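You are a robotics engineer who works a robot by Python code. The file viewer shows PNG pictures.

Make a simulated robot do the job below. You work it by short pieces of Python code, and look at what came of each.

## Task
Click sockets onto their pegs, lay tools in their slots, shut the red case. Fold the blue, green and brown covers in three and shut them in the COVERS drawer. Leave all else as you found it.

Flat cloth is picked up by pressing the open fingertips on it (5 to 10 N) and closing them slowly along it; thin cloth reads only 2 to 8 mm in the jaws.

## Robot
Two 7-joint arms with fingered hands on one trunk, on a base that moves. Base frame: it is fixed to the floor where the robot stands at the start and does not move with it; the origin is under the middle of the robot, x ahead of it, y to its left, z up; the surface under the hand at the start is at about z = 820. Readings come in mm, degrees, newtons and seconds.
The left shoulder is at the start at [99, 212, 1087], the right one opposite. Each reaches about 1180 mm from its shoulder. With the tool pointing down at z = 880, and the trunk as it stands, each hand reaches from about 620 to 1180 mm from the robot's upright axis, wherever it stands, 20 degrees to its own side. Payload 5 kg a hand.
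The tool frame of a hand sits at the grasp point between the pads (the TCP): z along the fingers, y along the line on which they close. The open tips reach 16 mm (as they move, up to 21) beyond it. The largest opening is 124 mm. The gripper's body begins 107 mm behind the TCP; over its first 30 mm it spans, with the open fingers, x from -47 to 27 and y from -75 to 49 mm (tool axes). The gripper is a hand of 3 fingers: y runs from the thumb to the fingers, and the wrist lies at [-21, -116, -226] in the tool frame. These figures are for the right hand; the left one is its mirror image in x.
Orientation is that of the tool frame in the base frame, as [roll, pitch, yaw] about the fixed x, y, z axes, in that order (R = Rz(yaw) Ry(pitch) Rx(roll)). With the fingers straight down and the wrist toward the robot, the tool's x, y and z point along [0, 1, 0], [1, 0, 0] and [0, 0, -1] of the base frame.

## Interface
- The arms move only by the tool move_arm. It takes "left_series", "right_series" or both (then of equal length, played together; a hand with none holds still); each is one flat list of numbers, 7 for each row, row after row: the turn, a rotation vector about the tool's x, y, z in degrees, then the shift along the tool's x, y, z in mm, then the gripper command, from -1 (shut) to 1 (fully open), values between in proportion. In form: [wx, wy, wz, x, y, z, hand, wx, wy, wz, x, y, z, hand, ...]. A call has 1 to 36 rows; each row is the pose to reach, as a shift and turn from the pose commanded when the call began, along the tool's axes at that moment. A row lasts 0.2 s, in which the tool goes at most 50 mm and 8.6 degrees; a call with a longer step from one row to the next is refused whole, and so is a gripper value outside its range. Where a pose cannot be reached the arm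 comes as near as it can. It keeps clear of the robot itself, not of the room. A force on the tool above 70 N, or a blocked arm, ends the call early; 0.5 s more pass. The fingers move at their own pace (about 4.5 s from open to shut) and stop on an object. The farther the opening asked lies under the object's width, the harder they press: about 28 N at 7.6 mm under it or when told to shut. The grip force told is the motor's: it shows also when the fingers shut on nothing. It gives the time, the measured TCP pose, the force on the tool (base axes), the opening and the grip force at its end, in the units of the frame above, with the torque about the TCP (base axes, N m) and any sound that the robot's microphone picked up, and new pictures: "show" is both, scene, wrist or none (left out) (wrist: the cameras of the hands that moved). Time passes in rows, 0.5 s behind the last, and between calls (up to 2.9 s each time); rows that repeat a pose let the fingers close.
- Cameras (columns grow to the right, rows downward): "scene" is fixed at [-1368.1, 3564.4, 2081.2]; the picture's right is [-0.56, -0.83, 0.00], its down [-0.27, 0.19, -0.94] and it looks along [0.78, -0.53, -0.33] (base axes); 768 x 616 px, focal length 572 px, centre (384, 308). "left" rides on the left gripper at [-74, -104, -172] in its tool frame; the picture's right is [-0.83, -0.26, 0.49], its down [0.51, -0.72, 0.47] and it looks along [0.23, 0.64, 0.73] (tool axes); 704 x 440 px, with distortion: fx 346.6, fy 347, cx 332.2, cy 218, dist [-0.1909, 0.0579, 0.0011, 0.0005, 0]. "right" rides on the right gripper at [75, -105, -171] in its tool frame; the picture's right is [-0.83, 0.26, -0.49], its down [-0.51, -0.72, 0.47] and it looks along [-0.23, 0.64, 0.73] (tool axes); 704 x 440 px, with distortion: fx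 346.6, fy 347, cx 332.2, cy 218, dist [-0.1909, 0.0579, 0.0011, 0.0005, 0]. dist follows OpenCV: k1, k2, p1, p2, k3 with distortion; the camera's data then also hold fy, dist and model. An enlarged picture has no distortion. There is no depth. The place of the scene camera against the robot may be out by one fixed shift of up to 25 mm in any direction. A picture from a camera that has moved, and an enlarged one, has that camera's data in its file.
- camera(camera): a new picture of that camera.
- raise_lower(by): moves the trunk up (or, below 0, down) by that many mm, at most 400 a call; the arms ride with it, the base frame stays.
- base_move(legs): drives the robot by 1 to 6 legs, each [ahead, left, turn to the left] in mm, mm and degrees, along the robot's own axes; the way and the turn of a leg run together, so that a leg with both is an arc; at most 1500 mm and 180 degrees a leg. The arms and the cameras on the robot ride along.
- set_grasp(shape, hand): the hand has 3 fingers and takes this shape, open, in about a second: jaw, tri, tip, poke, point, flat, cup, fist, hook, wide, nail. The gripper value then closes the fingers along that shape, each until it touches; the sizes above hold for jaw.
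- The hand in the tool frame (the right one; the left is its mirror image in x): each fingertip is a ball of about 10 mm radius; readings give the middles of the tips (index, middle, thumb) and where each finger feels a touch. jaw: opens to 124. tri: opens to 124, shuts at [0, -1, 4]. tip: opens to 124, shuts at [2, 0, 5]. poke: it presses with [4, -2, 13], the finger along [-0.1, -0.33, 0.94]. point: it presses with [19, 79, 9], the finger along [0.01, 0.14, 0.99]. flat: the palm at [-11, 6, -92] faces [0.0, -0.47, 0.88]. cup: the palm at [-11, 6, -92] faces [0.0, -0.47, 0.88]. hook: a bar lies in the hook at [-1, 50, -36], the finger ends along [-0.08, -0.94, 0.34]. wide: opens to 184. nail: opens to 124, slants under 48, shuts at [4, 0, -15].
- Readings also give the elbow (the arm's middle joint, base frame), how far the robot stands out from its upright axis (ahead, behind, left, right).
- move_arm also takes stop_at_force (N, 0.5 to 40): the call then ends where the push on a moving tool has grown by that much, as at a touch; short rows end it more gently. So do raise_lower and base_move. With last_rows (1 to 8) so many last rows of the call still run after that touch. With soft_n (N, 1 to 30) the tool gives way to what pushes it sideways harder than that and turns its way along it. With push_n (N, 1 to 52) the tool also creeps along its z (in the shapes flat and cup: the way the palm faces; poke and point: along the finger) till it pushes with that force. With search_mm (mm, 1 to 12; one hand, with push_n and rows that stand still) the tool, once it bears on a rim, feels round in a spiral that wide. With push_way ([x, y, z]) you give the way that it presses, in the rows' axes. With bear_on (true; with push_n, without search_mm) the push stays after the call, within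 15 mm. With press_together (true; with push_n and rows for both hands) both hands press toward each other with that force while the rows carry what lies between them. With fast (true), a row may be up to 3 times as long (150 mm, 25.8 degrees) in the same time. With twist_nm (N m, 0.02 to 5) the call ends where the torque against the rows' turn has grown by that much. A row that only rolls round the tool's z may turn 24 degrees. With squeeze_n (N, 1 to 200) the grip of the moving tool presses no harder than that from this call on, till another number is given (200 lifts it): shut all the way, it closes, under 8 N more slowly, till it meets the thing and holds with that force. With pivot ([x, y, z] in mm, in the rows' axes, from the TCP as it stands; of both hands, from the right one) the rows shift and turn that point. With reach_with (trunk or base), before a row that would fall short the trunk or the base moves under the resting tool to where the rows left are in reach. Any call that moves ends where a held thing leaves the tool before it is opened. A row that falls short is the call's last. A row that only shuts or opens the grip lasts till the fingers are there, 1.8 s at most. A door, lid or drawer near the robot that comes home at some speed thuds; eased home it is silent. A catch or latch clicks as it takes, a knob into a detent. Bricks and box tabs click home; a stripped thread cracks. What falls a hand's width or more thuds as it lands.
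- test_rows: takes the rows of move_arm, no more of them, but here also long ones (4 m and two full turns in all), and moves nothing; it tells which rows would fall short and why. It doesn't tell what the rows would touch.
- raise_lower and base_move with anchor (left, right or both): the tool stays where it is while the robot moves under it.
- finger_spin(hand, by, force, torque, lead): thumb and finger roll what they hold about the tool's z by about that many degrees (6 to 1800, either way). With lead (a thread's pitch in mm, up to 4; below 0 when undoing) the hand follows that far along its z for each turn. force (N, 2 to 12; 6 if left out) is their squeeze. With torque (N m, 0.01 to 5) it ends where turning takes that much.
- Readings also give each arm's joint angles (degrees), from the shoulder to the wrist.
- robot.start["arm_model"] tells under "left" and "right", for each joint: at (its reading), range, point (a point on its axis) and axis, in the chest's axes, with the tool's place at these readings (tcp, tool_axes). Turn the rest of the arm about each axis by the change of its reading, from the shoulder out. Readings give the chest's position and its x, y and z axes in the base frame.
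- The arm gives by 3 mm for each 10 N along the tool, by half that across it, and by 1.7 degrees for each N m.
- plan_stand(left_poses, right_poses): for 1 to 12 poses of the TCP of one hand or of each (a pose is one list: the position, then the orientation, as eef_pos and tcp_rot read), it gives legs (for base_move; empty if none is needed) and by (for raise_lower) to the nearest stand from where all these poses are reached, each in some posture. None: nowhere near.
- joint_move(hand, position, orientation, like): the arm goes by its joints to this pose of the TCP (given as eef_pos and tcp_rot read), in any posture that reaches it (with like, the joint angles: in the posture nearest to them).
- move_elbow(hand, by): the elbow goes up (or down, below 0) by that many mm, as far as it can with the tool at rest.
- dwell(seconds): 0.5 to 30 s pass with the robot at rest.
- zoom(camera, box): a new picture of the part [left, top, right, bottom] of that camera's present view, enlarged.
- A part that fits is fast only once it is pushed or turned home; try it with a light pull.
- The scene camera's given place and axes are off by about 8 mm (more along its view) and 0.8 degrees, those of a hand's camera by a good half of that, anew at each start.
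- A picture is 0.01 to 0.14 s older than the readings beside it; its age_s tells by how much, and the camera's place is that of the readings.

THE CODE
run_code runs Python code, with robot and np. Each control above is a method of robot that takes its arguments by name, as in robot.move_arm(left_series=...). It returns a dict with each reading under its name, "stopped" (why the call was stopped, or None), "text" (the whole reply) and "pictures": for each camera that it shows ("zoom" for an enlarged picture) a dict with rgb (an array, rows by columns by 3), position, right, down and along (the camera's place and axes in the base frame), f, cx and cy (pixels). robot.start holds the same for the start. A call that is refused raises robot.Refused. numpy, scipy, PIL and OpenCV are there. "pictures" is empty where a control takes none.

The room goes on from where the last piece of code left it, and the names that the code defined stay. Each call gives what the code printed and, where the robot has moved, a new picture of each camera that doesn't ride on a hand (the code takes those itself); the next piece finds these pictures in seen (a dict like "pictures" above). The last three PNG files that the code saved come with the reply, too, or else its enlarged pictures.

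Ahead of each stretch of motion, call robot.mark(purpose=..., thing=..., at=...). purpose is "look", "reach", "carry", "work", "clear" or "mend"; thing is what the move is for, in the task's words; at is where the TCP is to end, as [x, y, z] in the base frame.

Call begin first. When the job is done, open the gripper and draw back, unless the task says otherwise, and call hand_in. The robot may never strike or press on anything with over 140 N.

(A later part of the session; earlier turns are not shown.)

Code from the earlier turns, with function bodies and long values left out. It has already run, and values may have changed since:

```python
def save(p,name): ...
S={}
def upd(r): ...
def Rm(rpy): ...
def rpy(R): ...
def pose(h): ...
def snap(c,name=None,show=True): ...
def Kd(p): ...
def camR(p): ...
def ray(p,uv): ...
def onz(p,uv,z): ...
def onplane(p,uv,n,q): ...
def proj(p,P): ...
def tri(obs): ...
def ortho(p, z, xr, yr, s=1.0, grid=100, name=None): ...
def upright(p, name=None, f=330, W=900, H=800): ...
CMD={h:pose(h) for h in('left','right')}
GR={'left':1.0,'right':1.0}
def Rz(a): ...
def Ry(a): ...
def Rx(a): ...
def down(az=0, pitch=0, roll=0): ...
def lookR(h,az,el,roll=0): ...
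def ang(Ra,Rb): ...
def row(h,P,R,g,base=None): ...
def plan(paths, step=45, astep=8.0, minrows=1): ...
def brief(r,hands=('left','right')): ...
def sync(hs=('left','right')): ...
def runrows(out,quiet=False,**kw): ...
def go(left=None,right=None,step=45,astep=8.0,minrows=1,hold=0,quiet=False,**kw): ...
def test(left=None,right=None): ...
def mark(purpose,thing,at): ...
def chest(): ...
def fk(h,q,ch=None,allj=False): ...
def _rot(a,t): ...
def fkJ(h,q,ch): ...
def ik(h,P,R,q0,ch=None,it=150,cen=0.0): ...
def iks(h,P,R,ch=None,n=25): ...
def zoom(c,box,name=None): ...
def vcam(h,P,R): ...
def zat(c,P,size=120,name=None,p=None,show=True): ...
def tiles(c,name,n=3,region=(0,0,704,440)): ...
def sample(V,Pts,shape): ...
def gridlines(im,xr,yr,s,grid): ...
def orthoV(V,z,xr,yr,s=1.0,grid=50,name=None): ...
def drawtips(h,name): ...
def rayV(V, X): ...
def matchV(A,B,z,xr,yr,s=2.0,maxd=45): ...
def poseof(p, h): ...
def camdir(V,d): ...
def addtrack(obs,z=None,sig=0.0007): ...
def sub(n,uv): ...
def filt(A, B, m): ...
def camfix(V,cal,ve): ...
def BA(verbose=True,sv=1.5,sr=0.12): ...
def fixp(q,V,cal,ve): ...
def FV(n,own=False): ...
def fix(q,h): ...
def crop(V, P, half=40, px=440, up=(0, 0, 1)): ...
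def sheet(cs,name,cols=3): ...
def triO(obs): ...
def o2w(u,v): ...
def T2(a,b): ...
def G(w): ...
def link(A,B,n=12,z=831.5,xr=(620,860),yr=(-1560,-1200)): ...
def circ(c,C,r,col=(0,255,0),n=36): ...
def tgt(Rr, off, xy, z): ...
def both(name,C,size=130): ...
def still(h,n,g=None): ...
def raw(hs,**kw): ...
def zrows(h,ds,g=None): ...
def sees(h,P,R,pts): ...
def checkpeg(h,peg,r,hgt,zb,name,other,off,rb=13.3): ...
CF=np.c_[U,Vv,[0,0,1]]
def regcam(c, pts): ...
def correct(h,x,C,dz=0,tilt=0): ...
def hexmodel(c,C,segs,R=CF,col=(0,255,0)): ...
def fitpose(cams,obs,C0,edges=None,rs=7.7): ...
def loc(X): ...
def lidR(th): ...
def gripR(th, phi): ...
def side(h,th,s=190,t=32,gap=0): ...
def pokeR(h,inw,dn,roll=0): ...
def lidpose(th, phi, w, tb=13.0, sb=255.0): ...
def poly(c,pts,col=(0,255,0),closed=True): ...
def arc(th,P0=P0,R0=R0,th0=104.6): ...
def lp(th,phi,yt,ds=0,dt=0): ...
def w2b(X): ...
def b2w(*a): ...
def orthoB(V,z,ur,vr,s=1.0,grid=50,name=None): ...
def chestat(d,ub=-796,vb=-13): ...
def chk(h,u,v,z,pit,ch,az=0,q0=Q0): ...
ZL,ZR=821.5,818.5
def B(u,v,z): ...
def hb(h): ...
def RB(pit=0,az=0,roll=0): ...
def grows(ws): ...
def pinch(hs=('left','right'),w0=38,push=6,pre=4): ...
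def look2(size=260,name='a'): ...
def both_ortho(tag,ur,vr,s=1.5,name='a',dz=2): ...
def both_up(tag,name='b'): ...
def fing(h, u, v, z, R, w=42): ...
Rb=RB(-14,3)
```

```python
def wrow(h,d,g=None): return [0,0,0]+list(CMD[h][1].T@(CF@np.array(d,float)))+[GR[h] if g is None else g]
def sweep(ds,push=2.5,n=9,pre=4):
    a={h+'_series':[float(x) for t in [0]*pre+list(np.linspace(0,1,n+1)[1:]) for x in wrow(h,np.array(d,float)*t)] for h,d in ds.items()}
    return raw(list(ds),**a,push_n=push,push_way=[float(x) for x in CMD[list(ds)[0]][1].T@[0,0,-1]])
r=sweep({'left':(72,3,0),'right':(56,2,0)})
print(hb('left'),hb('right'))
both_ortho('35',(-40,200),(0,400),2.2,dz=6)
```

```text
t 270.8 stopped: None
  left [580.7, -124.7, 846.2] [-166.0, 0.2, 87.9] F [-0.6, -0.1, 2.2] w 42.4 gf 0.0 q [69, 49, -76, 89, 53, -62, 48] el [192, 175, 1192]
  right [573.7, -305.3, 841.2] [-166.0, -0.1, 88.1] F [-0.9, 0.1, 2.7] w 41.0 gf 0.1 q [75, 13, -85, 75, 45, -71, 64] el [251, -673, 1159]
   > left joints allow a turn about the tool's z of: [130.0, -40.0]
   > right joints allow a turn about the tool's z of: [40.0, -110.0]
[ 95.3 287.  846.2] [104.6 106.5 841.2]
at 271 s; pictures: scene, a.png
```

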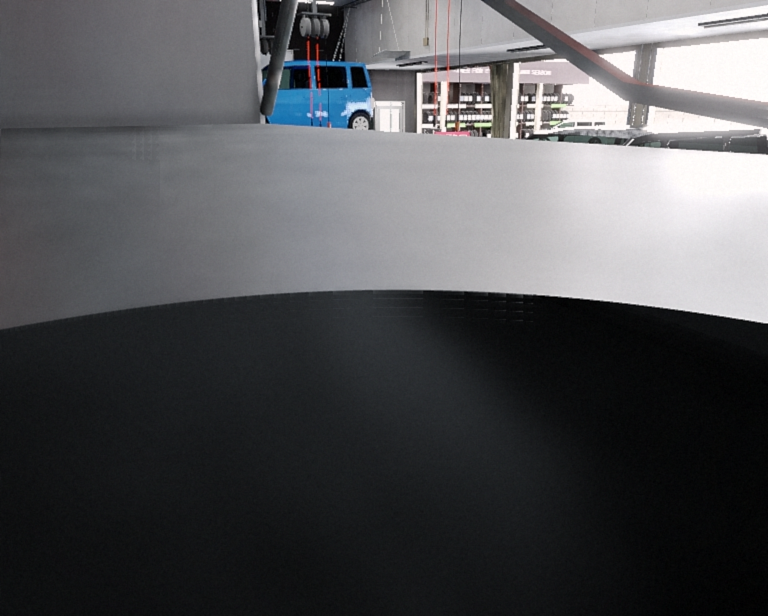

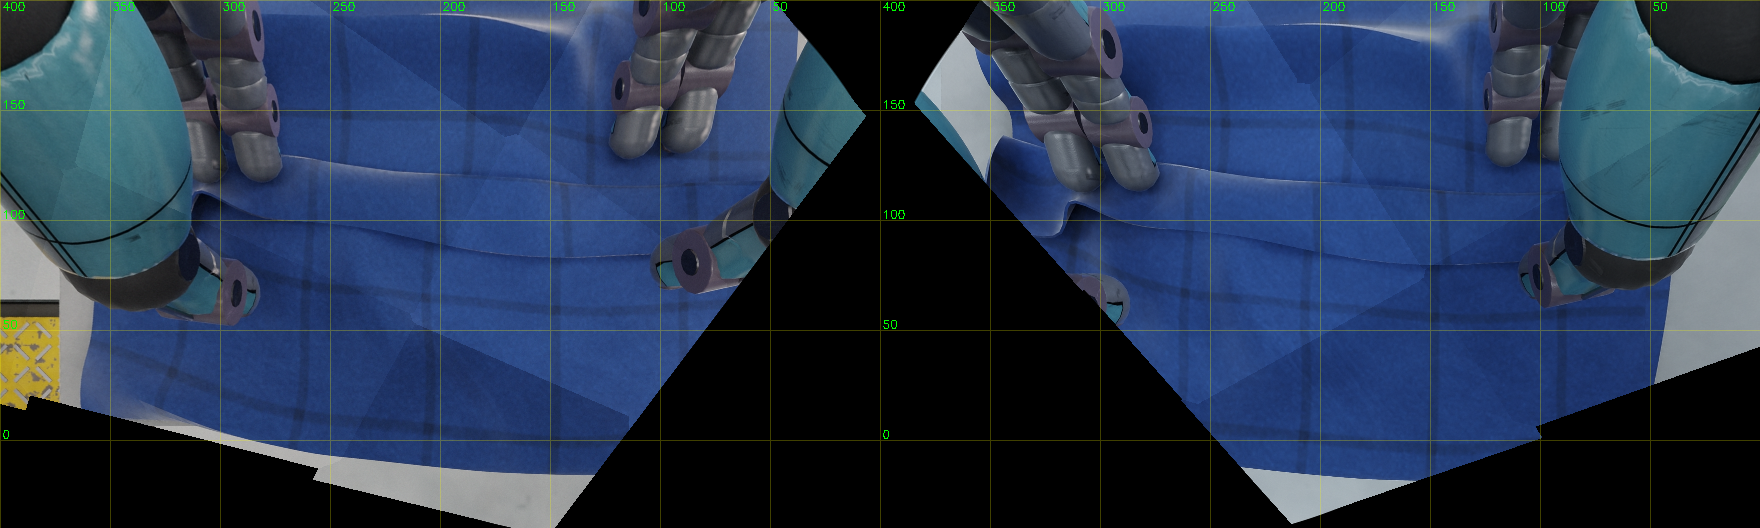

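```python
mark('mend','blue cover',B(170,330,930))
go(left=[(B(95,292,880),RB(-12,3),G(55),18),(B(130,345,935),RB(-4,3),G(55),22)],right=[(B(104,100,876),RB(-12,3),G(55),18),(B(140,55,932),RB(-4,3),G(55),22)])
both_ortho('36',(-40,400),(-30,430),1.9,dz=3);both_up('36')
```

```text
t 273.2 stopped: None
  left [620.7, -69.7, 934.3] [-175.8, 0.2, 87.8] F [-0.2, -0.1, -0.2] w 55.7 gf 0.1 q [72, 56, -74, 93, 51, -58, 46] el [168, 214, 1229]
  right [604.3, -361.0, 931.2] [-175.8, 0.2, 87.7] F [-0.1, 0.1, -0.4] w 54.1 gf 0.1 q [79, 21, -83, 85, 40, -73, 66] el [246, -735, 1197]
   > left joints allow a turn about the tool's z of: [180.0, -150.0]
   > right joints allow a turn about the tool's z of: [120.0, -130.0]
at 273 s; pictures: scene, a.png, b.png
```

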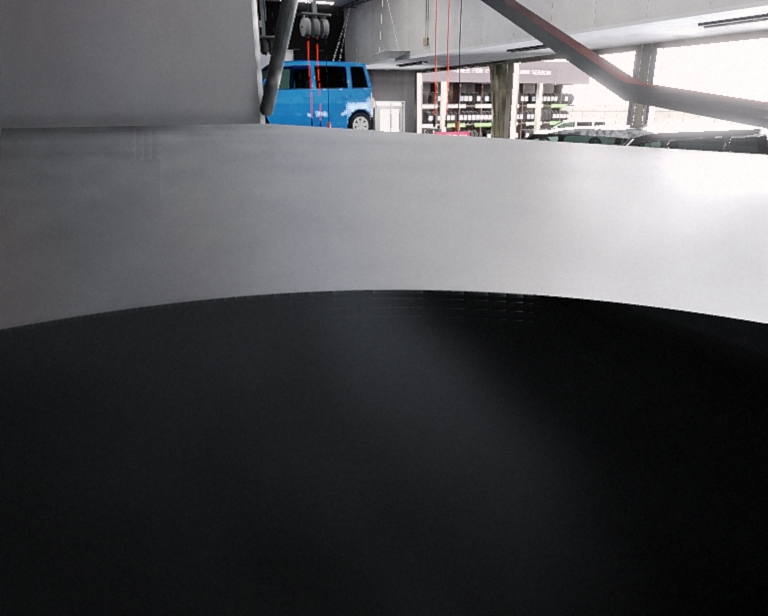

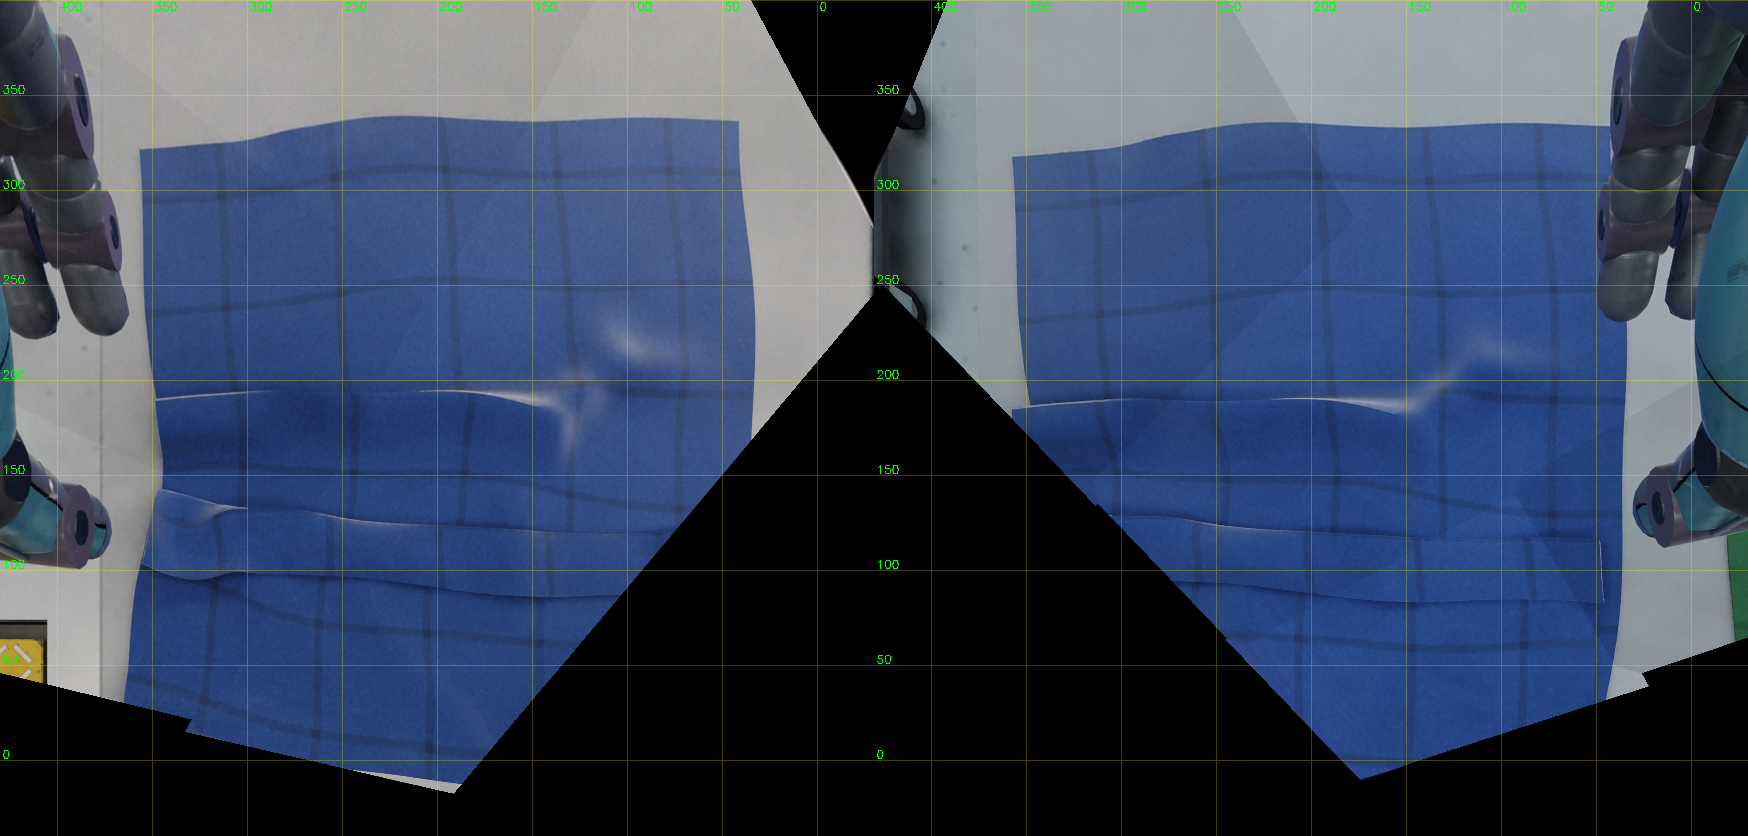

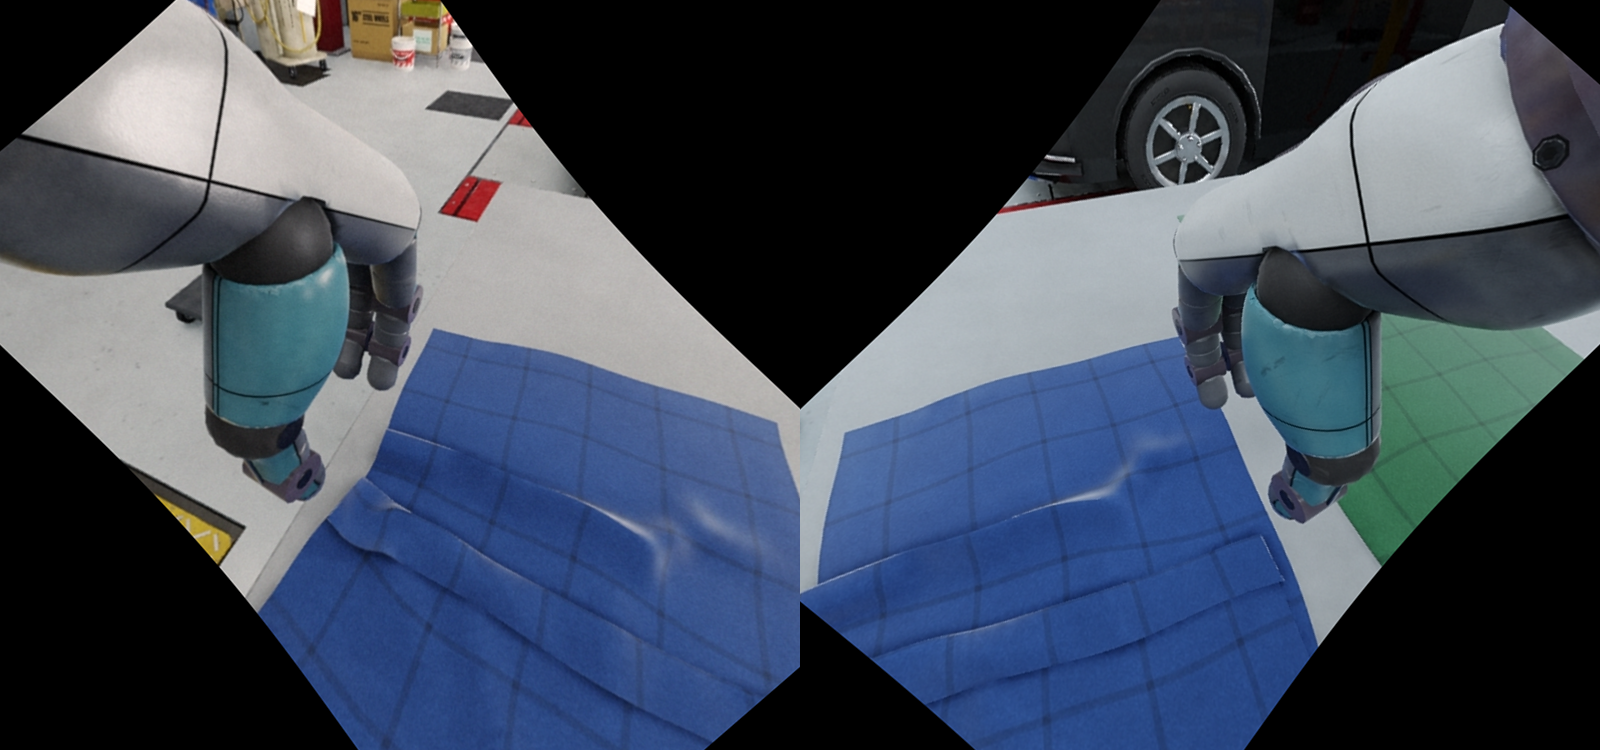

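```python
for h,v in(('left',322),('right',66)): print([chk(h,u,v,z,p,chest(),0,S[h+'_joint angles']) for u,z,p in((-30,1230,0),(-30,1230,-10),(-45,1060,-5),(315,840,10),(315,840,25))])
mark('reach','blue cover',B(180,322,838))
go(left=[(B(172,326,880),RB(0,0),G(40),22),(B(182,322,ZL+25),RB(0,0),G(38),12)],right=[(B(162,66,876),RB(0,0),G(55),22),(B(169,66,ZR+22),RB(0,0),G(55),12)],quiet=True)
def pinch2(w0,push=7,pre=3):
    hs=list(w0)
    r=raw(hs,**{h+'_series':grows([w0[h]]*pre) for h in hs},push_n=push)
    n=int(np.ceil(max(w0.values())/9))
    r=raw(hs,**{h+'_series':grows(list(np.linspace(w0[h],0,n+1)[1:])+[0]) for h in hs},push_n=push)
    for h in hs: GR[h]=-1;print(h,hb(h),S[h+'_fingertips'])
    return r
both_ortho('37',(50,350),(0,400),2.2,dz=3)
```

```text
[(20, 1353), (26, 1371), (20, 1296), (53, 1147), (59, 1111)]
[(27, 1480), (30, 1483), (27, 1335), (27, 1141), (30, 1097)]
at 275 s; pictures: scene, a.png
```

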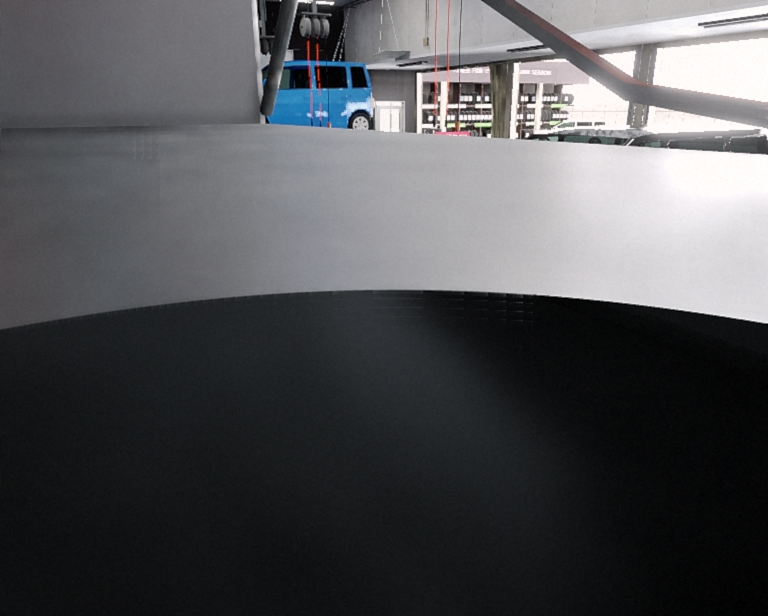

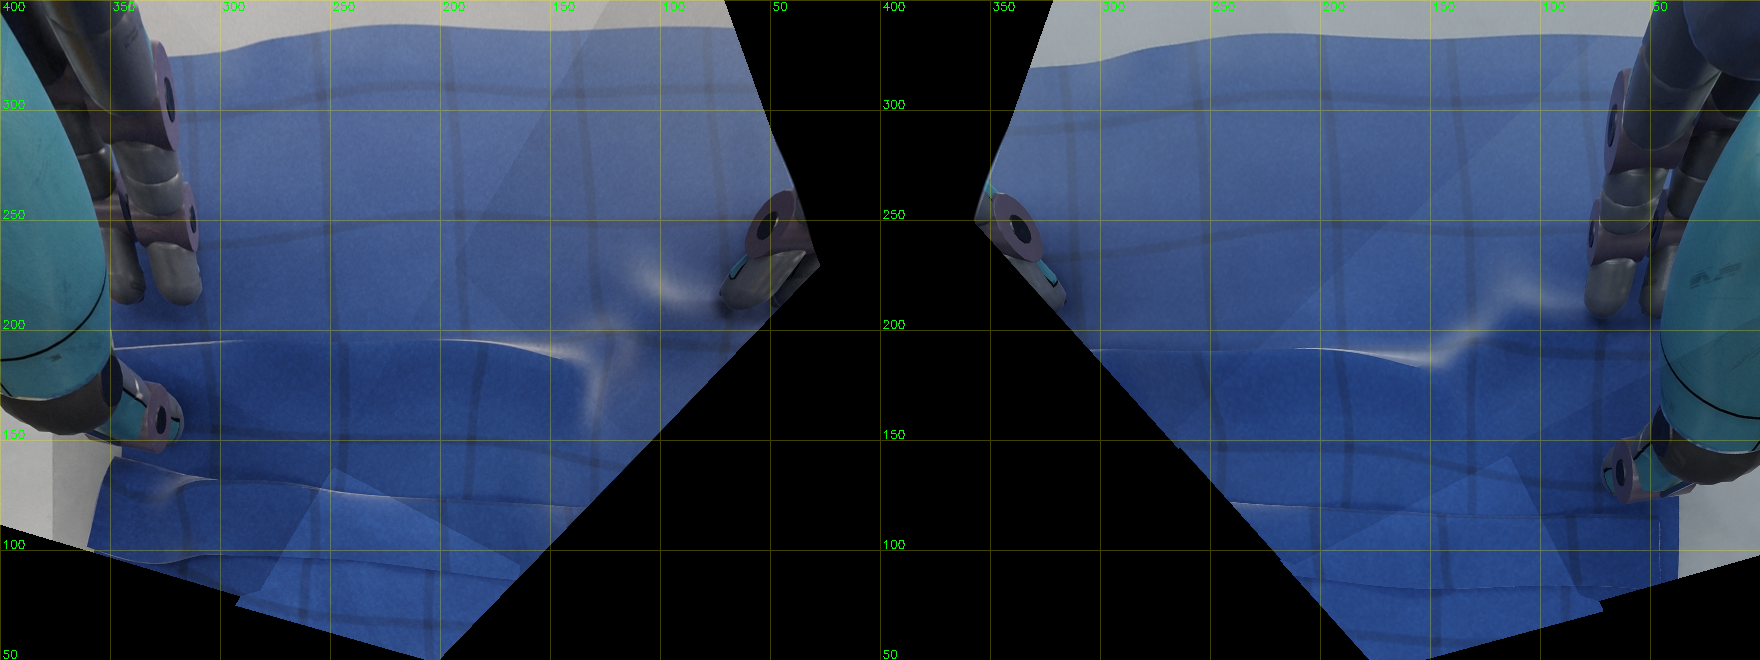

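```python
go(left=[(B(178,322,ZL+22),None,None)],quiet=True)
r=pinch2({'left':38,'right':55})
mark('work','blue cover',B(315,322,842))
r=go(left=[(B(176,322,858),RB(0),-1,10),(B(165,322,900),RB(0),-1,20)],right=[(B(169,66,855),RB(0),-1,10),(B(165,66,897),RB(0),-1,20)])
sync();tiles('left','L38',2);tiles('right','R38',2);both_up('38')
```

```text
t 277.3 stopped: None
  left [665.9, -97.8, 838.1] [179.8, -0.1, 84.8] F [0.2, 0.3, 8.2] w 37.0 gf 0.1 q [68, 48, -75, 80, 44, -47, 45] el [194, 164, 1179]
  right [634.4, -352.2, 834.8] [179.9, 0.1, 85.0] F [1.1, 0.0, 9.3] w 54.9 gf 0.0 q [74, 16, -86, 74, 30, -64, 71] el [240, -695, 1153]
   > left_mean force: [-0.06, 0.04, 3.33]
   > left_touch: [[-13.1, 28.4, 15.5], -, [-5.2, -34.5, 15.9]]
   > right_mean force: [0.34, 0.22, 3.73]
   > left joints allow a turn about the tool's z of: [100.0, -140.0]
   > right joints allow a turn about the tool's z of: [90.0, -110.0]
t 281.1 stopped: None
  left [666.4, -98.2, 837.2] [179.7, 0.0, 84.8] F [0.2, 0.0, 8.6] w 6.5 gf 28.4 q [67, 48, -75, 80, 44, -46, 45] el [194, 164, 1178]
  right [634.5, -352.3, 833.4] [179.8, 0.0, 85.0] F [0.2, 0.2, 8.0] w 9.1 gf 28.4 q [74, 16, -86, 74, 30, -64, 71] el [240, -695, 1151]
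   > left_mean force: [-0.08, -0.31, 6.27]
   > right_mean force: [-0.04, 0.47, 6.35]
   > left joints allow a turn about the tool's z of: [100.0, -140.0]
   > right joints allow a turn about the tool's z of: [90.0, -110.0]
left [178.3 321.1 837.2] [[-9.0, 10.7, 3.5], [14.9, 8.6, 1.1], [-1.6, -6.9, 1.1]]
right [169.3  65.2 833.4] [[9.3, 11.5, 3.1], [-14.5, 13.0, 3.7], [1.6, -8.0, 0.3]]
t 282.8 stopped: None
  left [653.2, -95.5, 894.9] [-179.6, 0.1, 84.8] F [-0.3, -0.5, -0.4] w 4.4 gf 28.4 q [70, 51, -73, 87, 46, -52, 45] el [185, 186, 1201]
  right [630.2, -350.8, 892.5] [-179.5, 0.3, 84.5] F [-0.1, 0.3, -1.0] w 5.3 gf 28.0 q [77, 18, -84, 80, 33, -69, 70] el [247, -709, 1176]
   > left joints allow a turn about the tool's z of: [130.0, -170.0]
   > right joints allow a turn about the tool's z of: [110.0, -120.0]
at 283 s; pictures: scene, b.png
```

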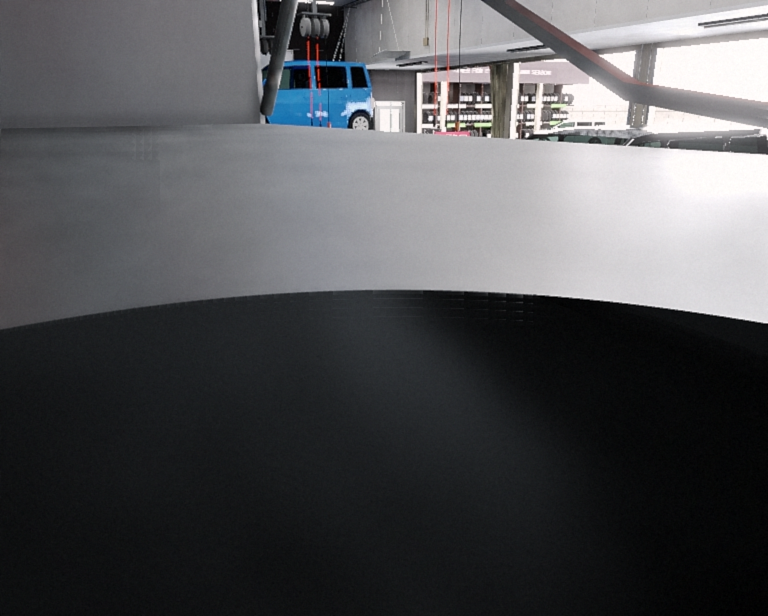

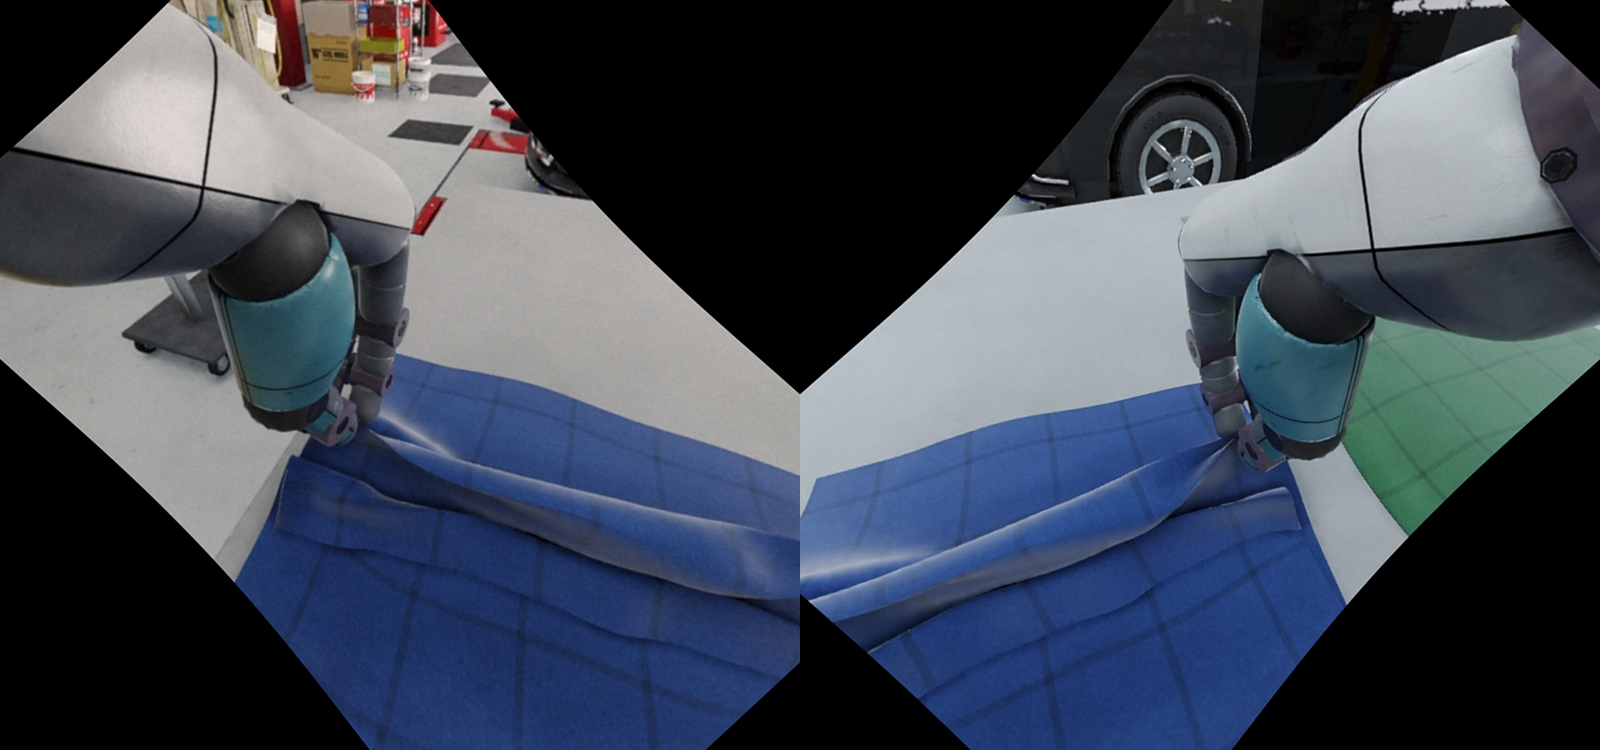

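```python
r=go(left=[(B(130,322,1050),RB(-3),-1,32),(B(60,322,1190),RB(-8),-1,32),(B(0,322,1240),RB(-12),-1,26)],right=[(B(130,65,1047),RB(-3),-1,32),(B(60,65,1187),RB(-8),-1,32),(B(0,65,1237),RB(-12),-1,26)])
tiles('left','L39',3);tiles('right','R39',3);both_up('39')
def frontB(V,u,vr,zr,s=1.5,grid=50):
    if isinstance(V,str): V=FV(V,True)
    zs=np.arange(zr[1],zr[0],-1/s);ys=np.arange(vr[1],vr[0],-1/s);Z,Y=np.meshgrid(zs,ys,indexing='ij')
    im=sample(V,b2w(np.c_[np.full(Z.size,u),Y.ravel(),Z.ravel()]),Z.shape)
    return gridlines(im,zr,vr,s,grid)
sheet([frontB('L39',-3,(-30,420),(750,1280)),frontB('R39',-3,(-30,420),(750,1280))],'a',2)
```

```text
t 287.0 stopped: None
  left [487.8, -81.6, 1240.0] [-168.2, -0.1, 84.8] F [0.2, -0.8, -0.5] w 4.2 gf 28.3 q [92, 64, -63, 112, 75, -91, 44] el [143, 257, 1339]
  right [463.1, -338.5, 1235.9] [-168.2, -0.3, 84.8] F [-0.4, 0.6, -0.4] w 5.3 gf 28.4 q [98, 24, -72, 106, 67, -102, 76] el [268, -760, 1352]
   > left joints allow a turn about the tool's z of: [190.0, -140.0]
   > right joints allow a turn about the tool's z of: [130.0, -220.0]
at 288 s; pictures: scene, b.png, a.png
```

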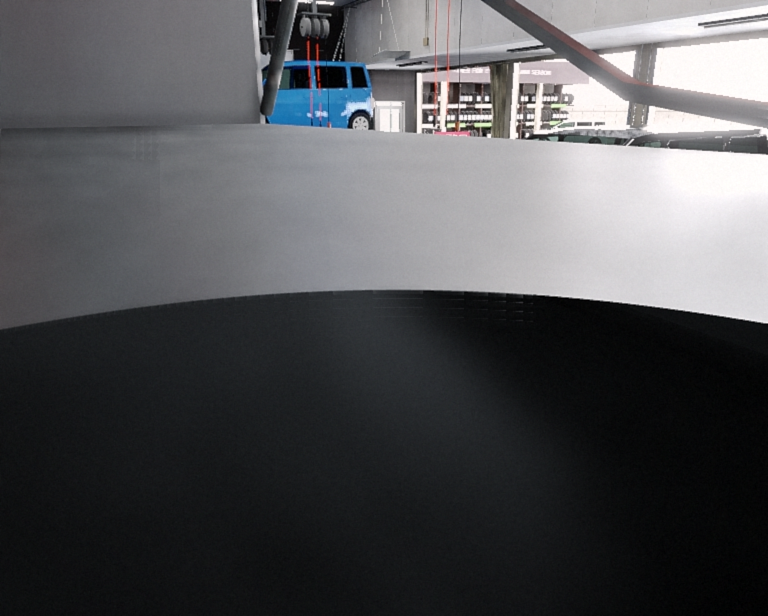

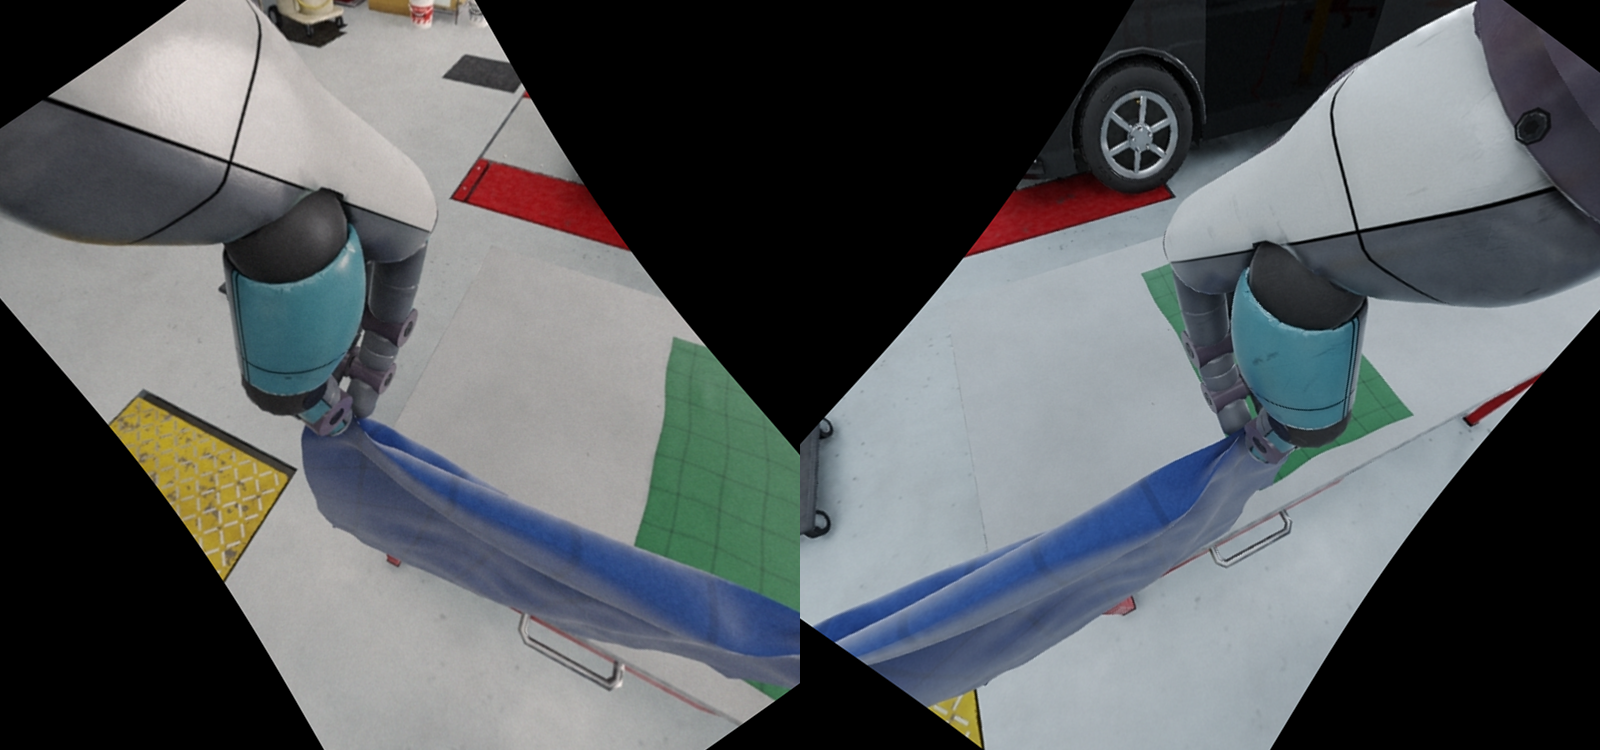

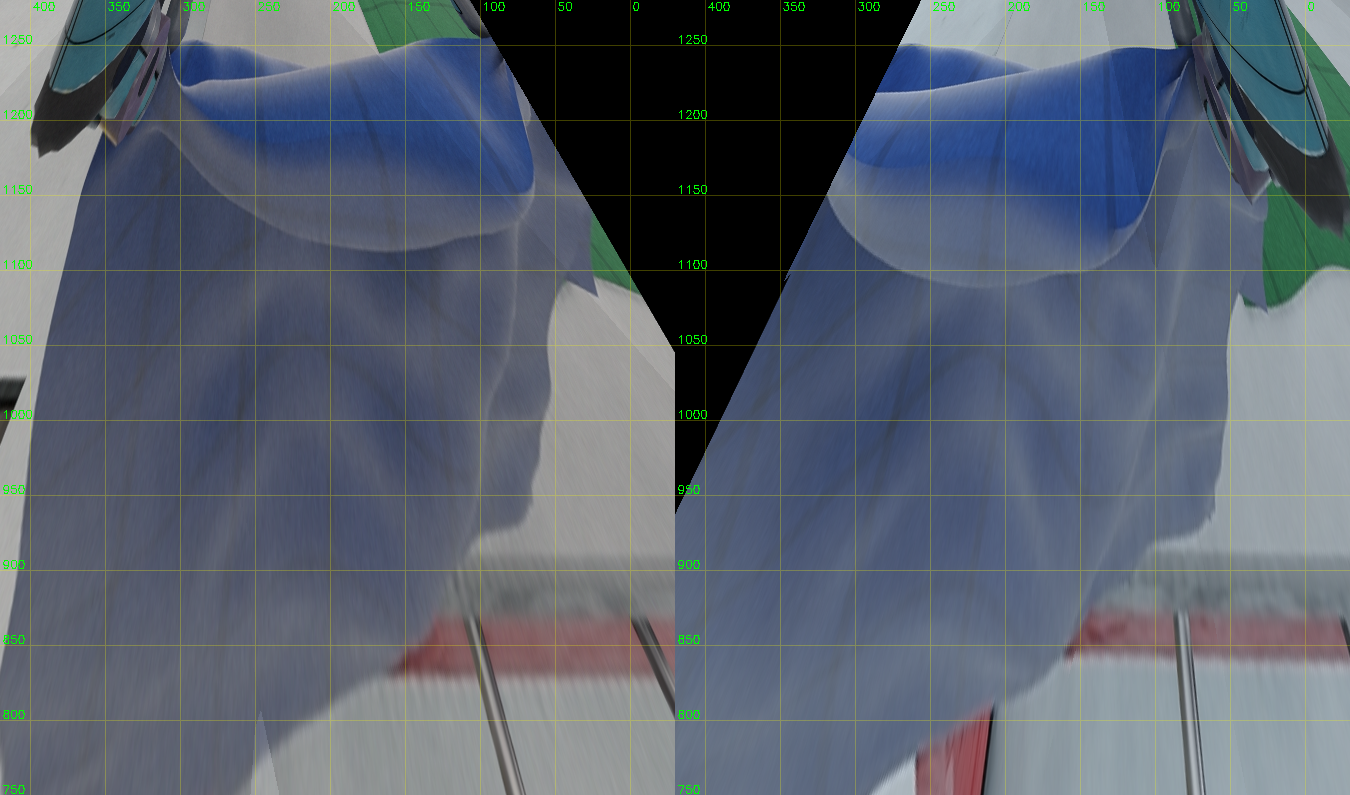

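```python
for h,v in(('left',320),('right',63)): print([(u,p,chk(h,u,v,842,p,chest(),0,S[h+'_joint angles'])[0]) for u,p in((280,-20),(300,-10),(330,0),(350,5),(360,10),(380,15))])
ch=chestat(270,-629+90,-4)
for h,v in(('left',320),('right',63)): print([(u,p,chk(h,u,v,z,p,ch,0,S[h+'_joint angles'])[0]) for u,z,p in((45,1060,-10),(350,842,-20),(370,842,-15),(400,900,0))])
```

```text
[(280, -20, 26), (300, -10, 37), (330, 0, 39), (350, 5, 37), (360, 10, 39), (380, 15, 35)]
[(280, -20, -14), (300, -10, 17), (330, 0, 19), (350, 5, 17), (360, 10, 18), (380, 15, 13)]
[(45, -10, 22), (350, -20, 36), (370, -15, 37), (400, 0, 53)]
[(45, -10, 29), (350, -20, 16), (370, -15, 16), (400, 0, 27)]
at 288 s; pictures: none, as the robot has not moved
```

```python
def pair(pts,vl,vr,g=None):
    return dict(left=[(B(u,vl,z+1.5),RB(p),g,st) for u,z,p,st in pts],right=[(B(u,vr,z-1.5),RB(p),g,st) for u,z,p,st in pts])
mark('work','blue cover',B(322,320,845))
r=go(**pair([(-42,1190,-10,25),(-42,1075,-8,30),(10,1050,-8,22),(95,1030,-8,22),(135,1000,-7,16),(250,895,-5,18),(305,852,-3,14),(322,846,-3,9)],320,63))
both_ortho('40',(-40,400),(-30,430),1.9,dz=4);both_up('40')
```

```text
t 296.5 stopped: None
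  left [810.3, -111.8, 846.8] [-177.1, -0.1, 84.6] F [-0.6, -1.1, 0.2] w 2.5 gf 28.1 q [76, 27, -72, 41, 61, -44, 17] el [290, 14, 1187]
  right [787.2, -367.3, 843.8] [-177.0, -0.1, 85.0] F [-0.4, 1.2, -0.5] w 5.3 gf 28.1 q [80, -5, -81, 24, 50, -47, 40] el [281, -522, 1199]
   > left joints allow a turn about the tool's z of: [20.0, -60.0]
   > right joints allow a turn about the tool's z of: [10.0, -20.0]
at 297 s; pictures: scene, a.png, b.png
```

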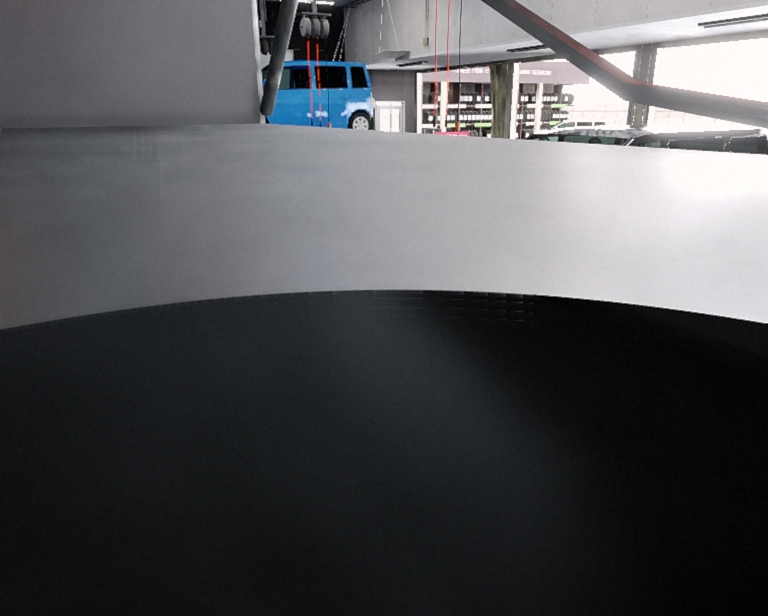

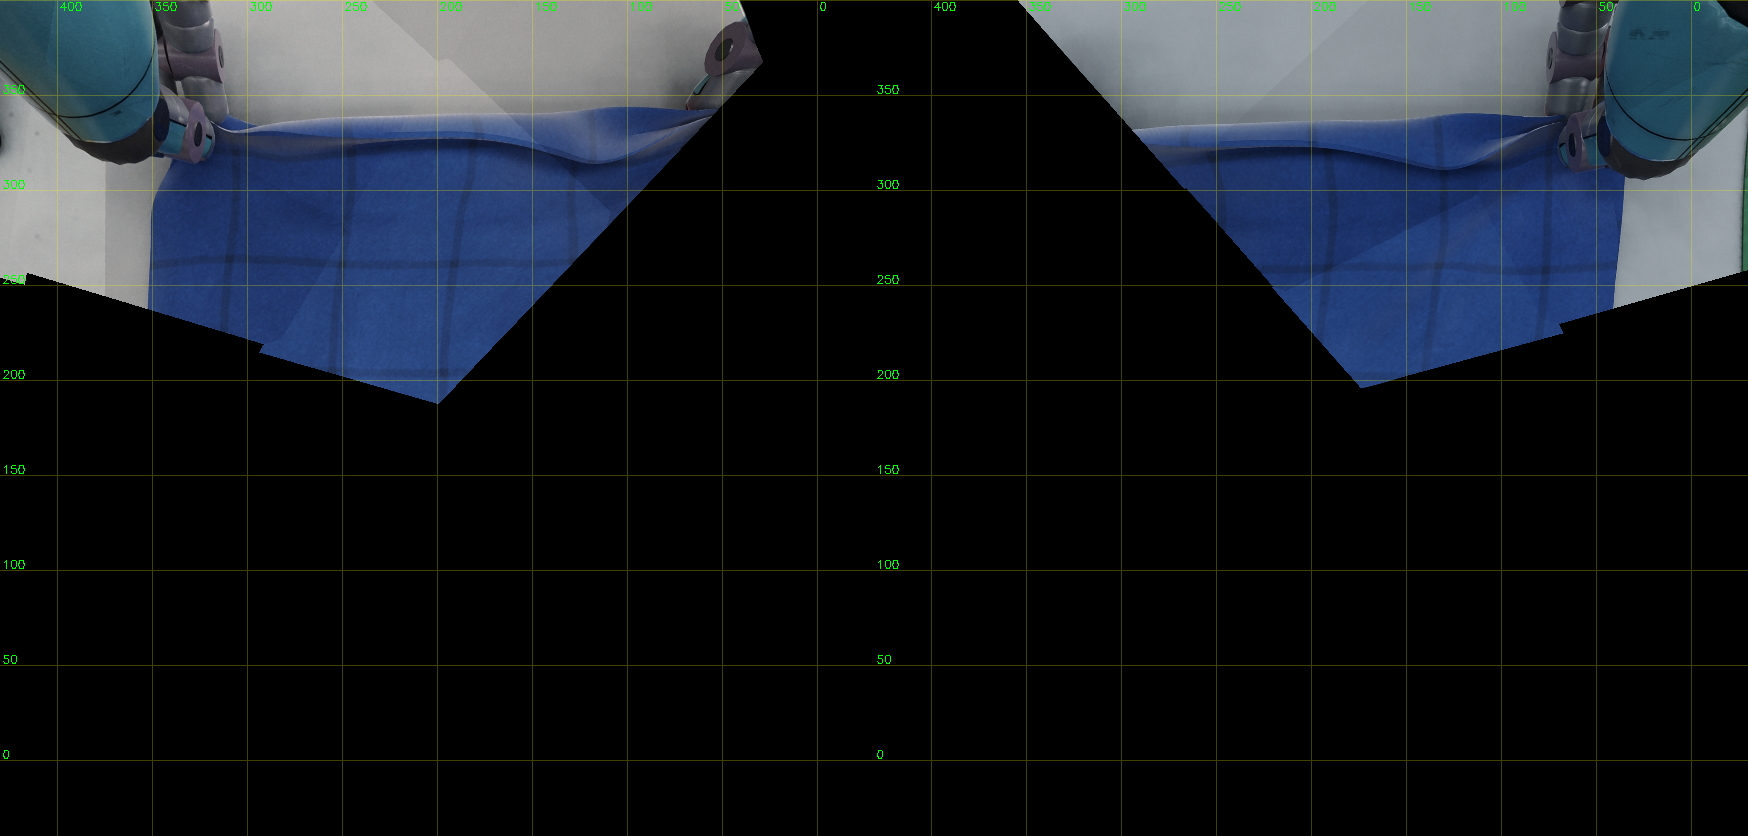

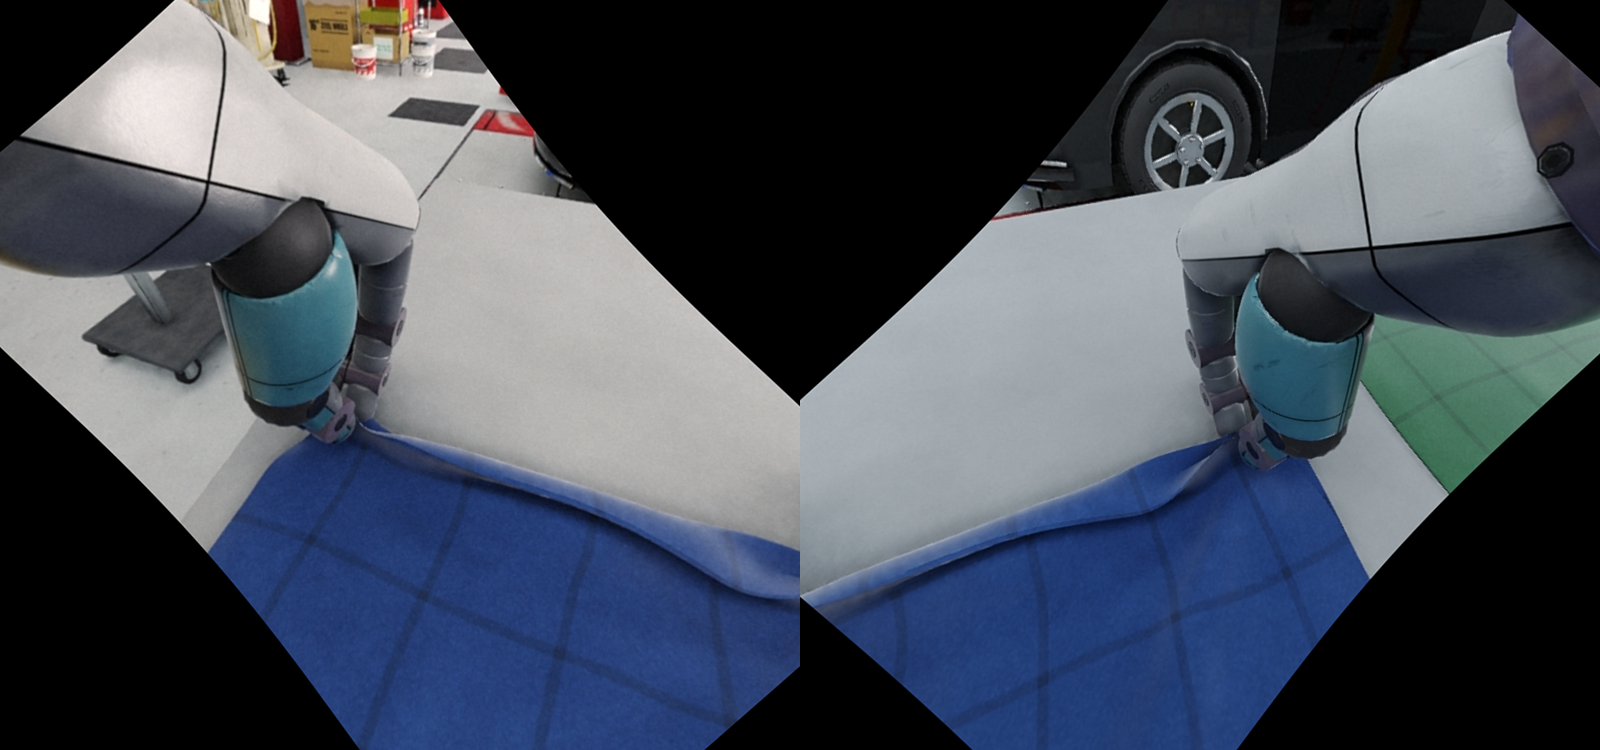

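```python
mark('clear','blue cover',B(100,330,960))
a=pair([(323,847,-2,9),(326,848,0,9),(345,850,6,8),(362,872,13,14),(330,920,10,28),(120,975,-3,40)],320,63)
for h in a:
    for i,w in enumerate((16,34,44,50,50,55)): a[h][i]=a[h][i][:2]+(G(w),)+a[h][i][3:]
a['left'][-1]=(B(100,360,975),RB(-6),G(55),40);a['right'][-1]=(B(100,25,972),RB(-6),G(55),40)
r=go(**a)
both_ortho('41',(-40,400),(-30,430),1.9,dz=4);both_up('41')
```

```text
t 301.0 stopped: None
  left [591.5, -52.3, 975.6] [-174.1, -0.2, 84.8] F [-0.1, -0.1, -0.4] w 54.0 gf 0.1 q [74, 60, -72, 98, 56, -62, 42] el [147, 239, 1252]
  right [561.3, -386.6, 971.2] [-174.4, 0.1, 85.2] F [-0.2, 0.1, -0.6] w 53.6 gf 0.1 q [85, 27, -87, 95, 45, -76, 73] el [240, -779, 1239]
   > left joints allow a turn about the tool's z of: [190.0, -140.0]
   > right joints allow a turn about the tool's z of: [120.0, -210.0]
at 301 s; pictures: scene, a.png, b.png
```

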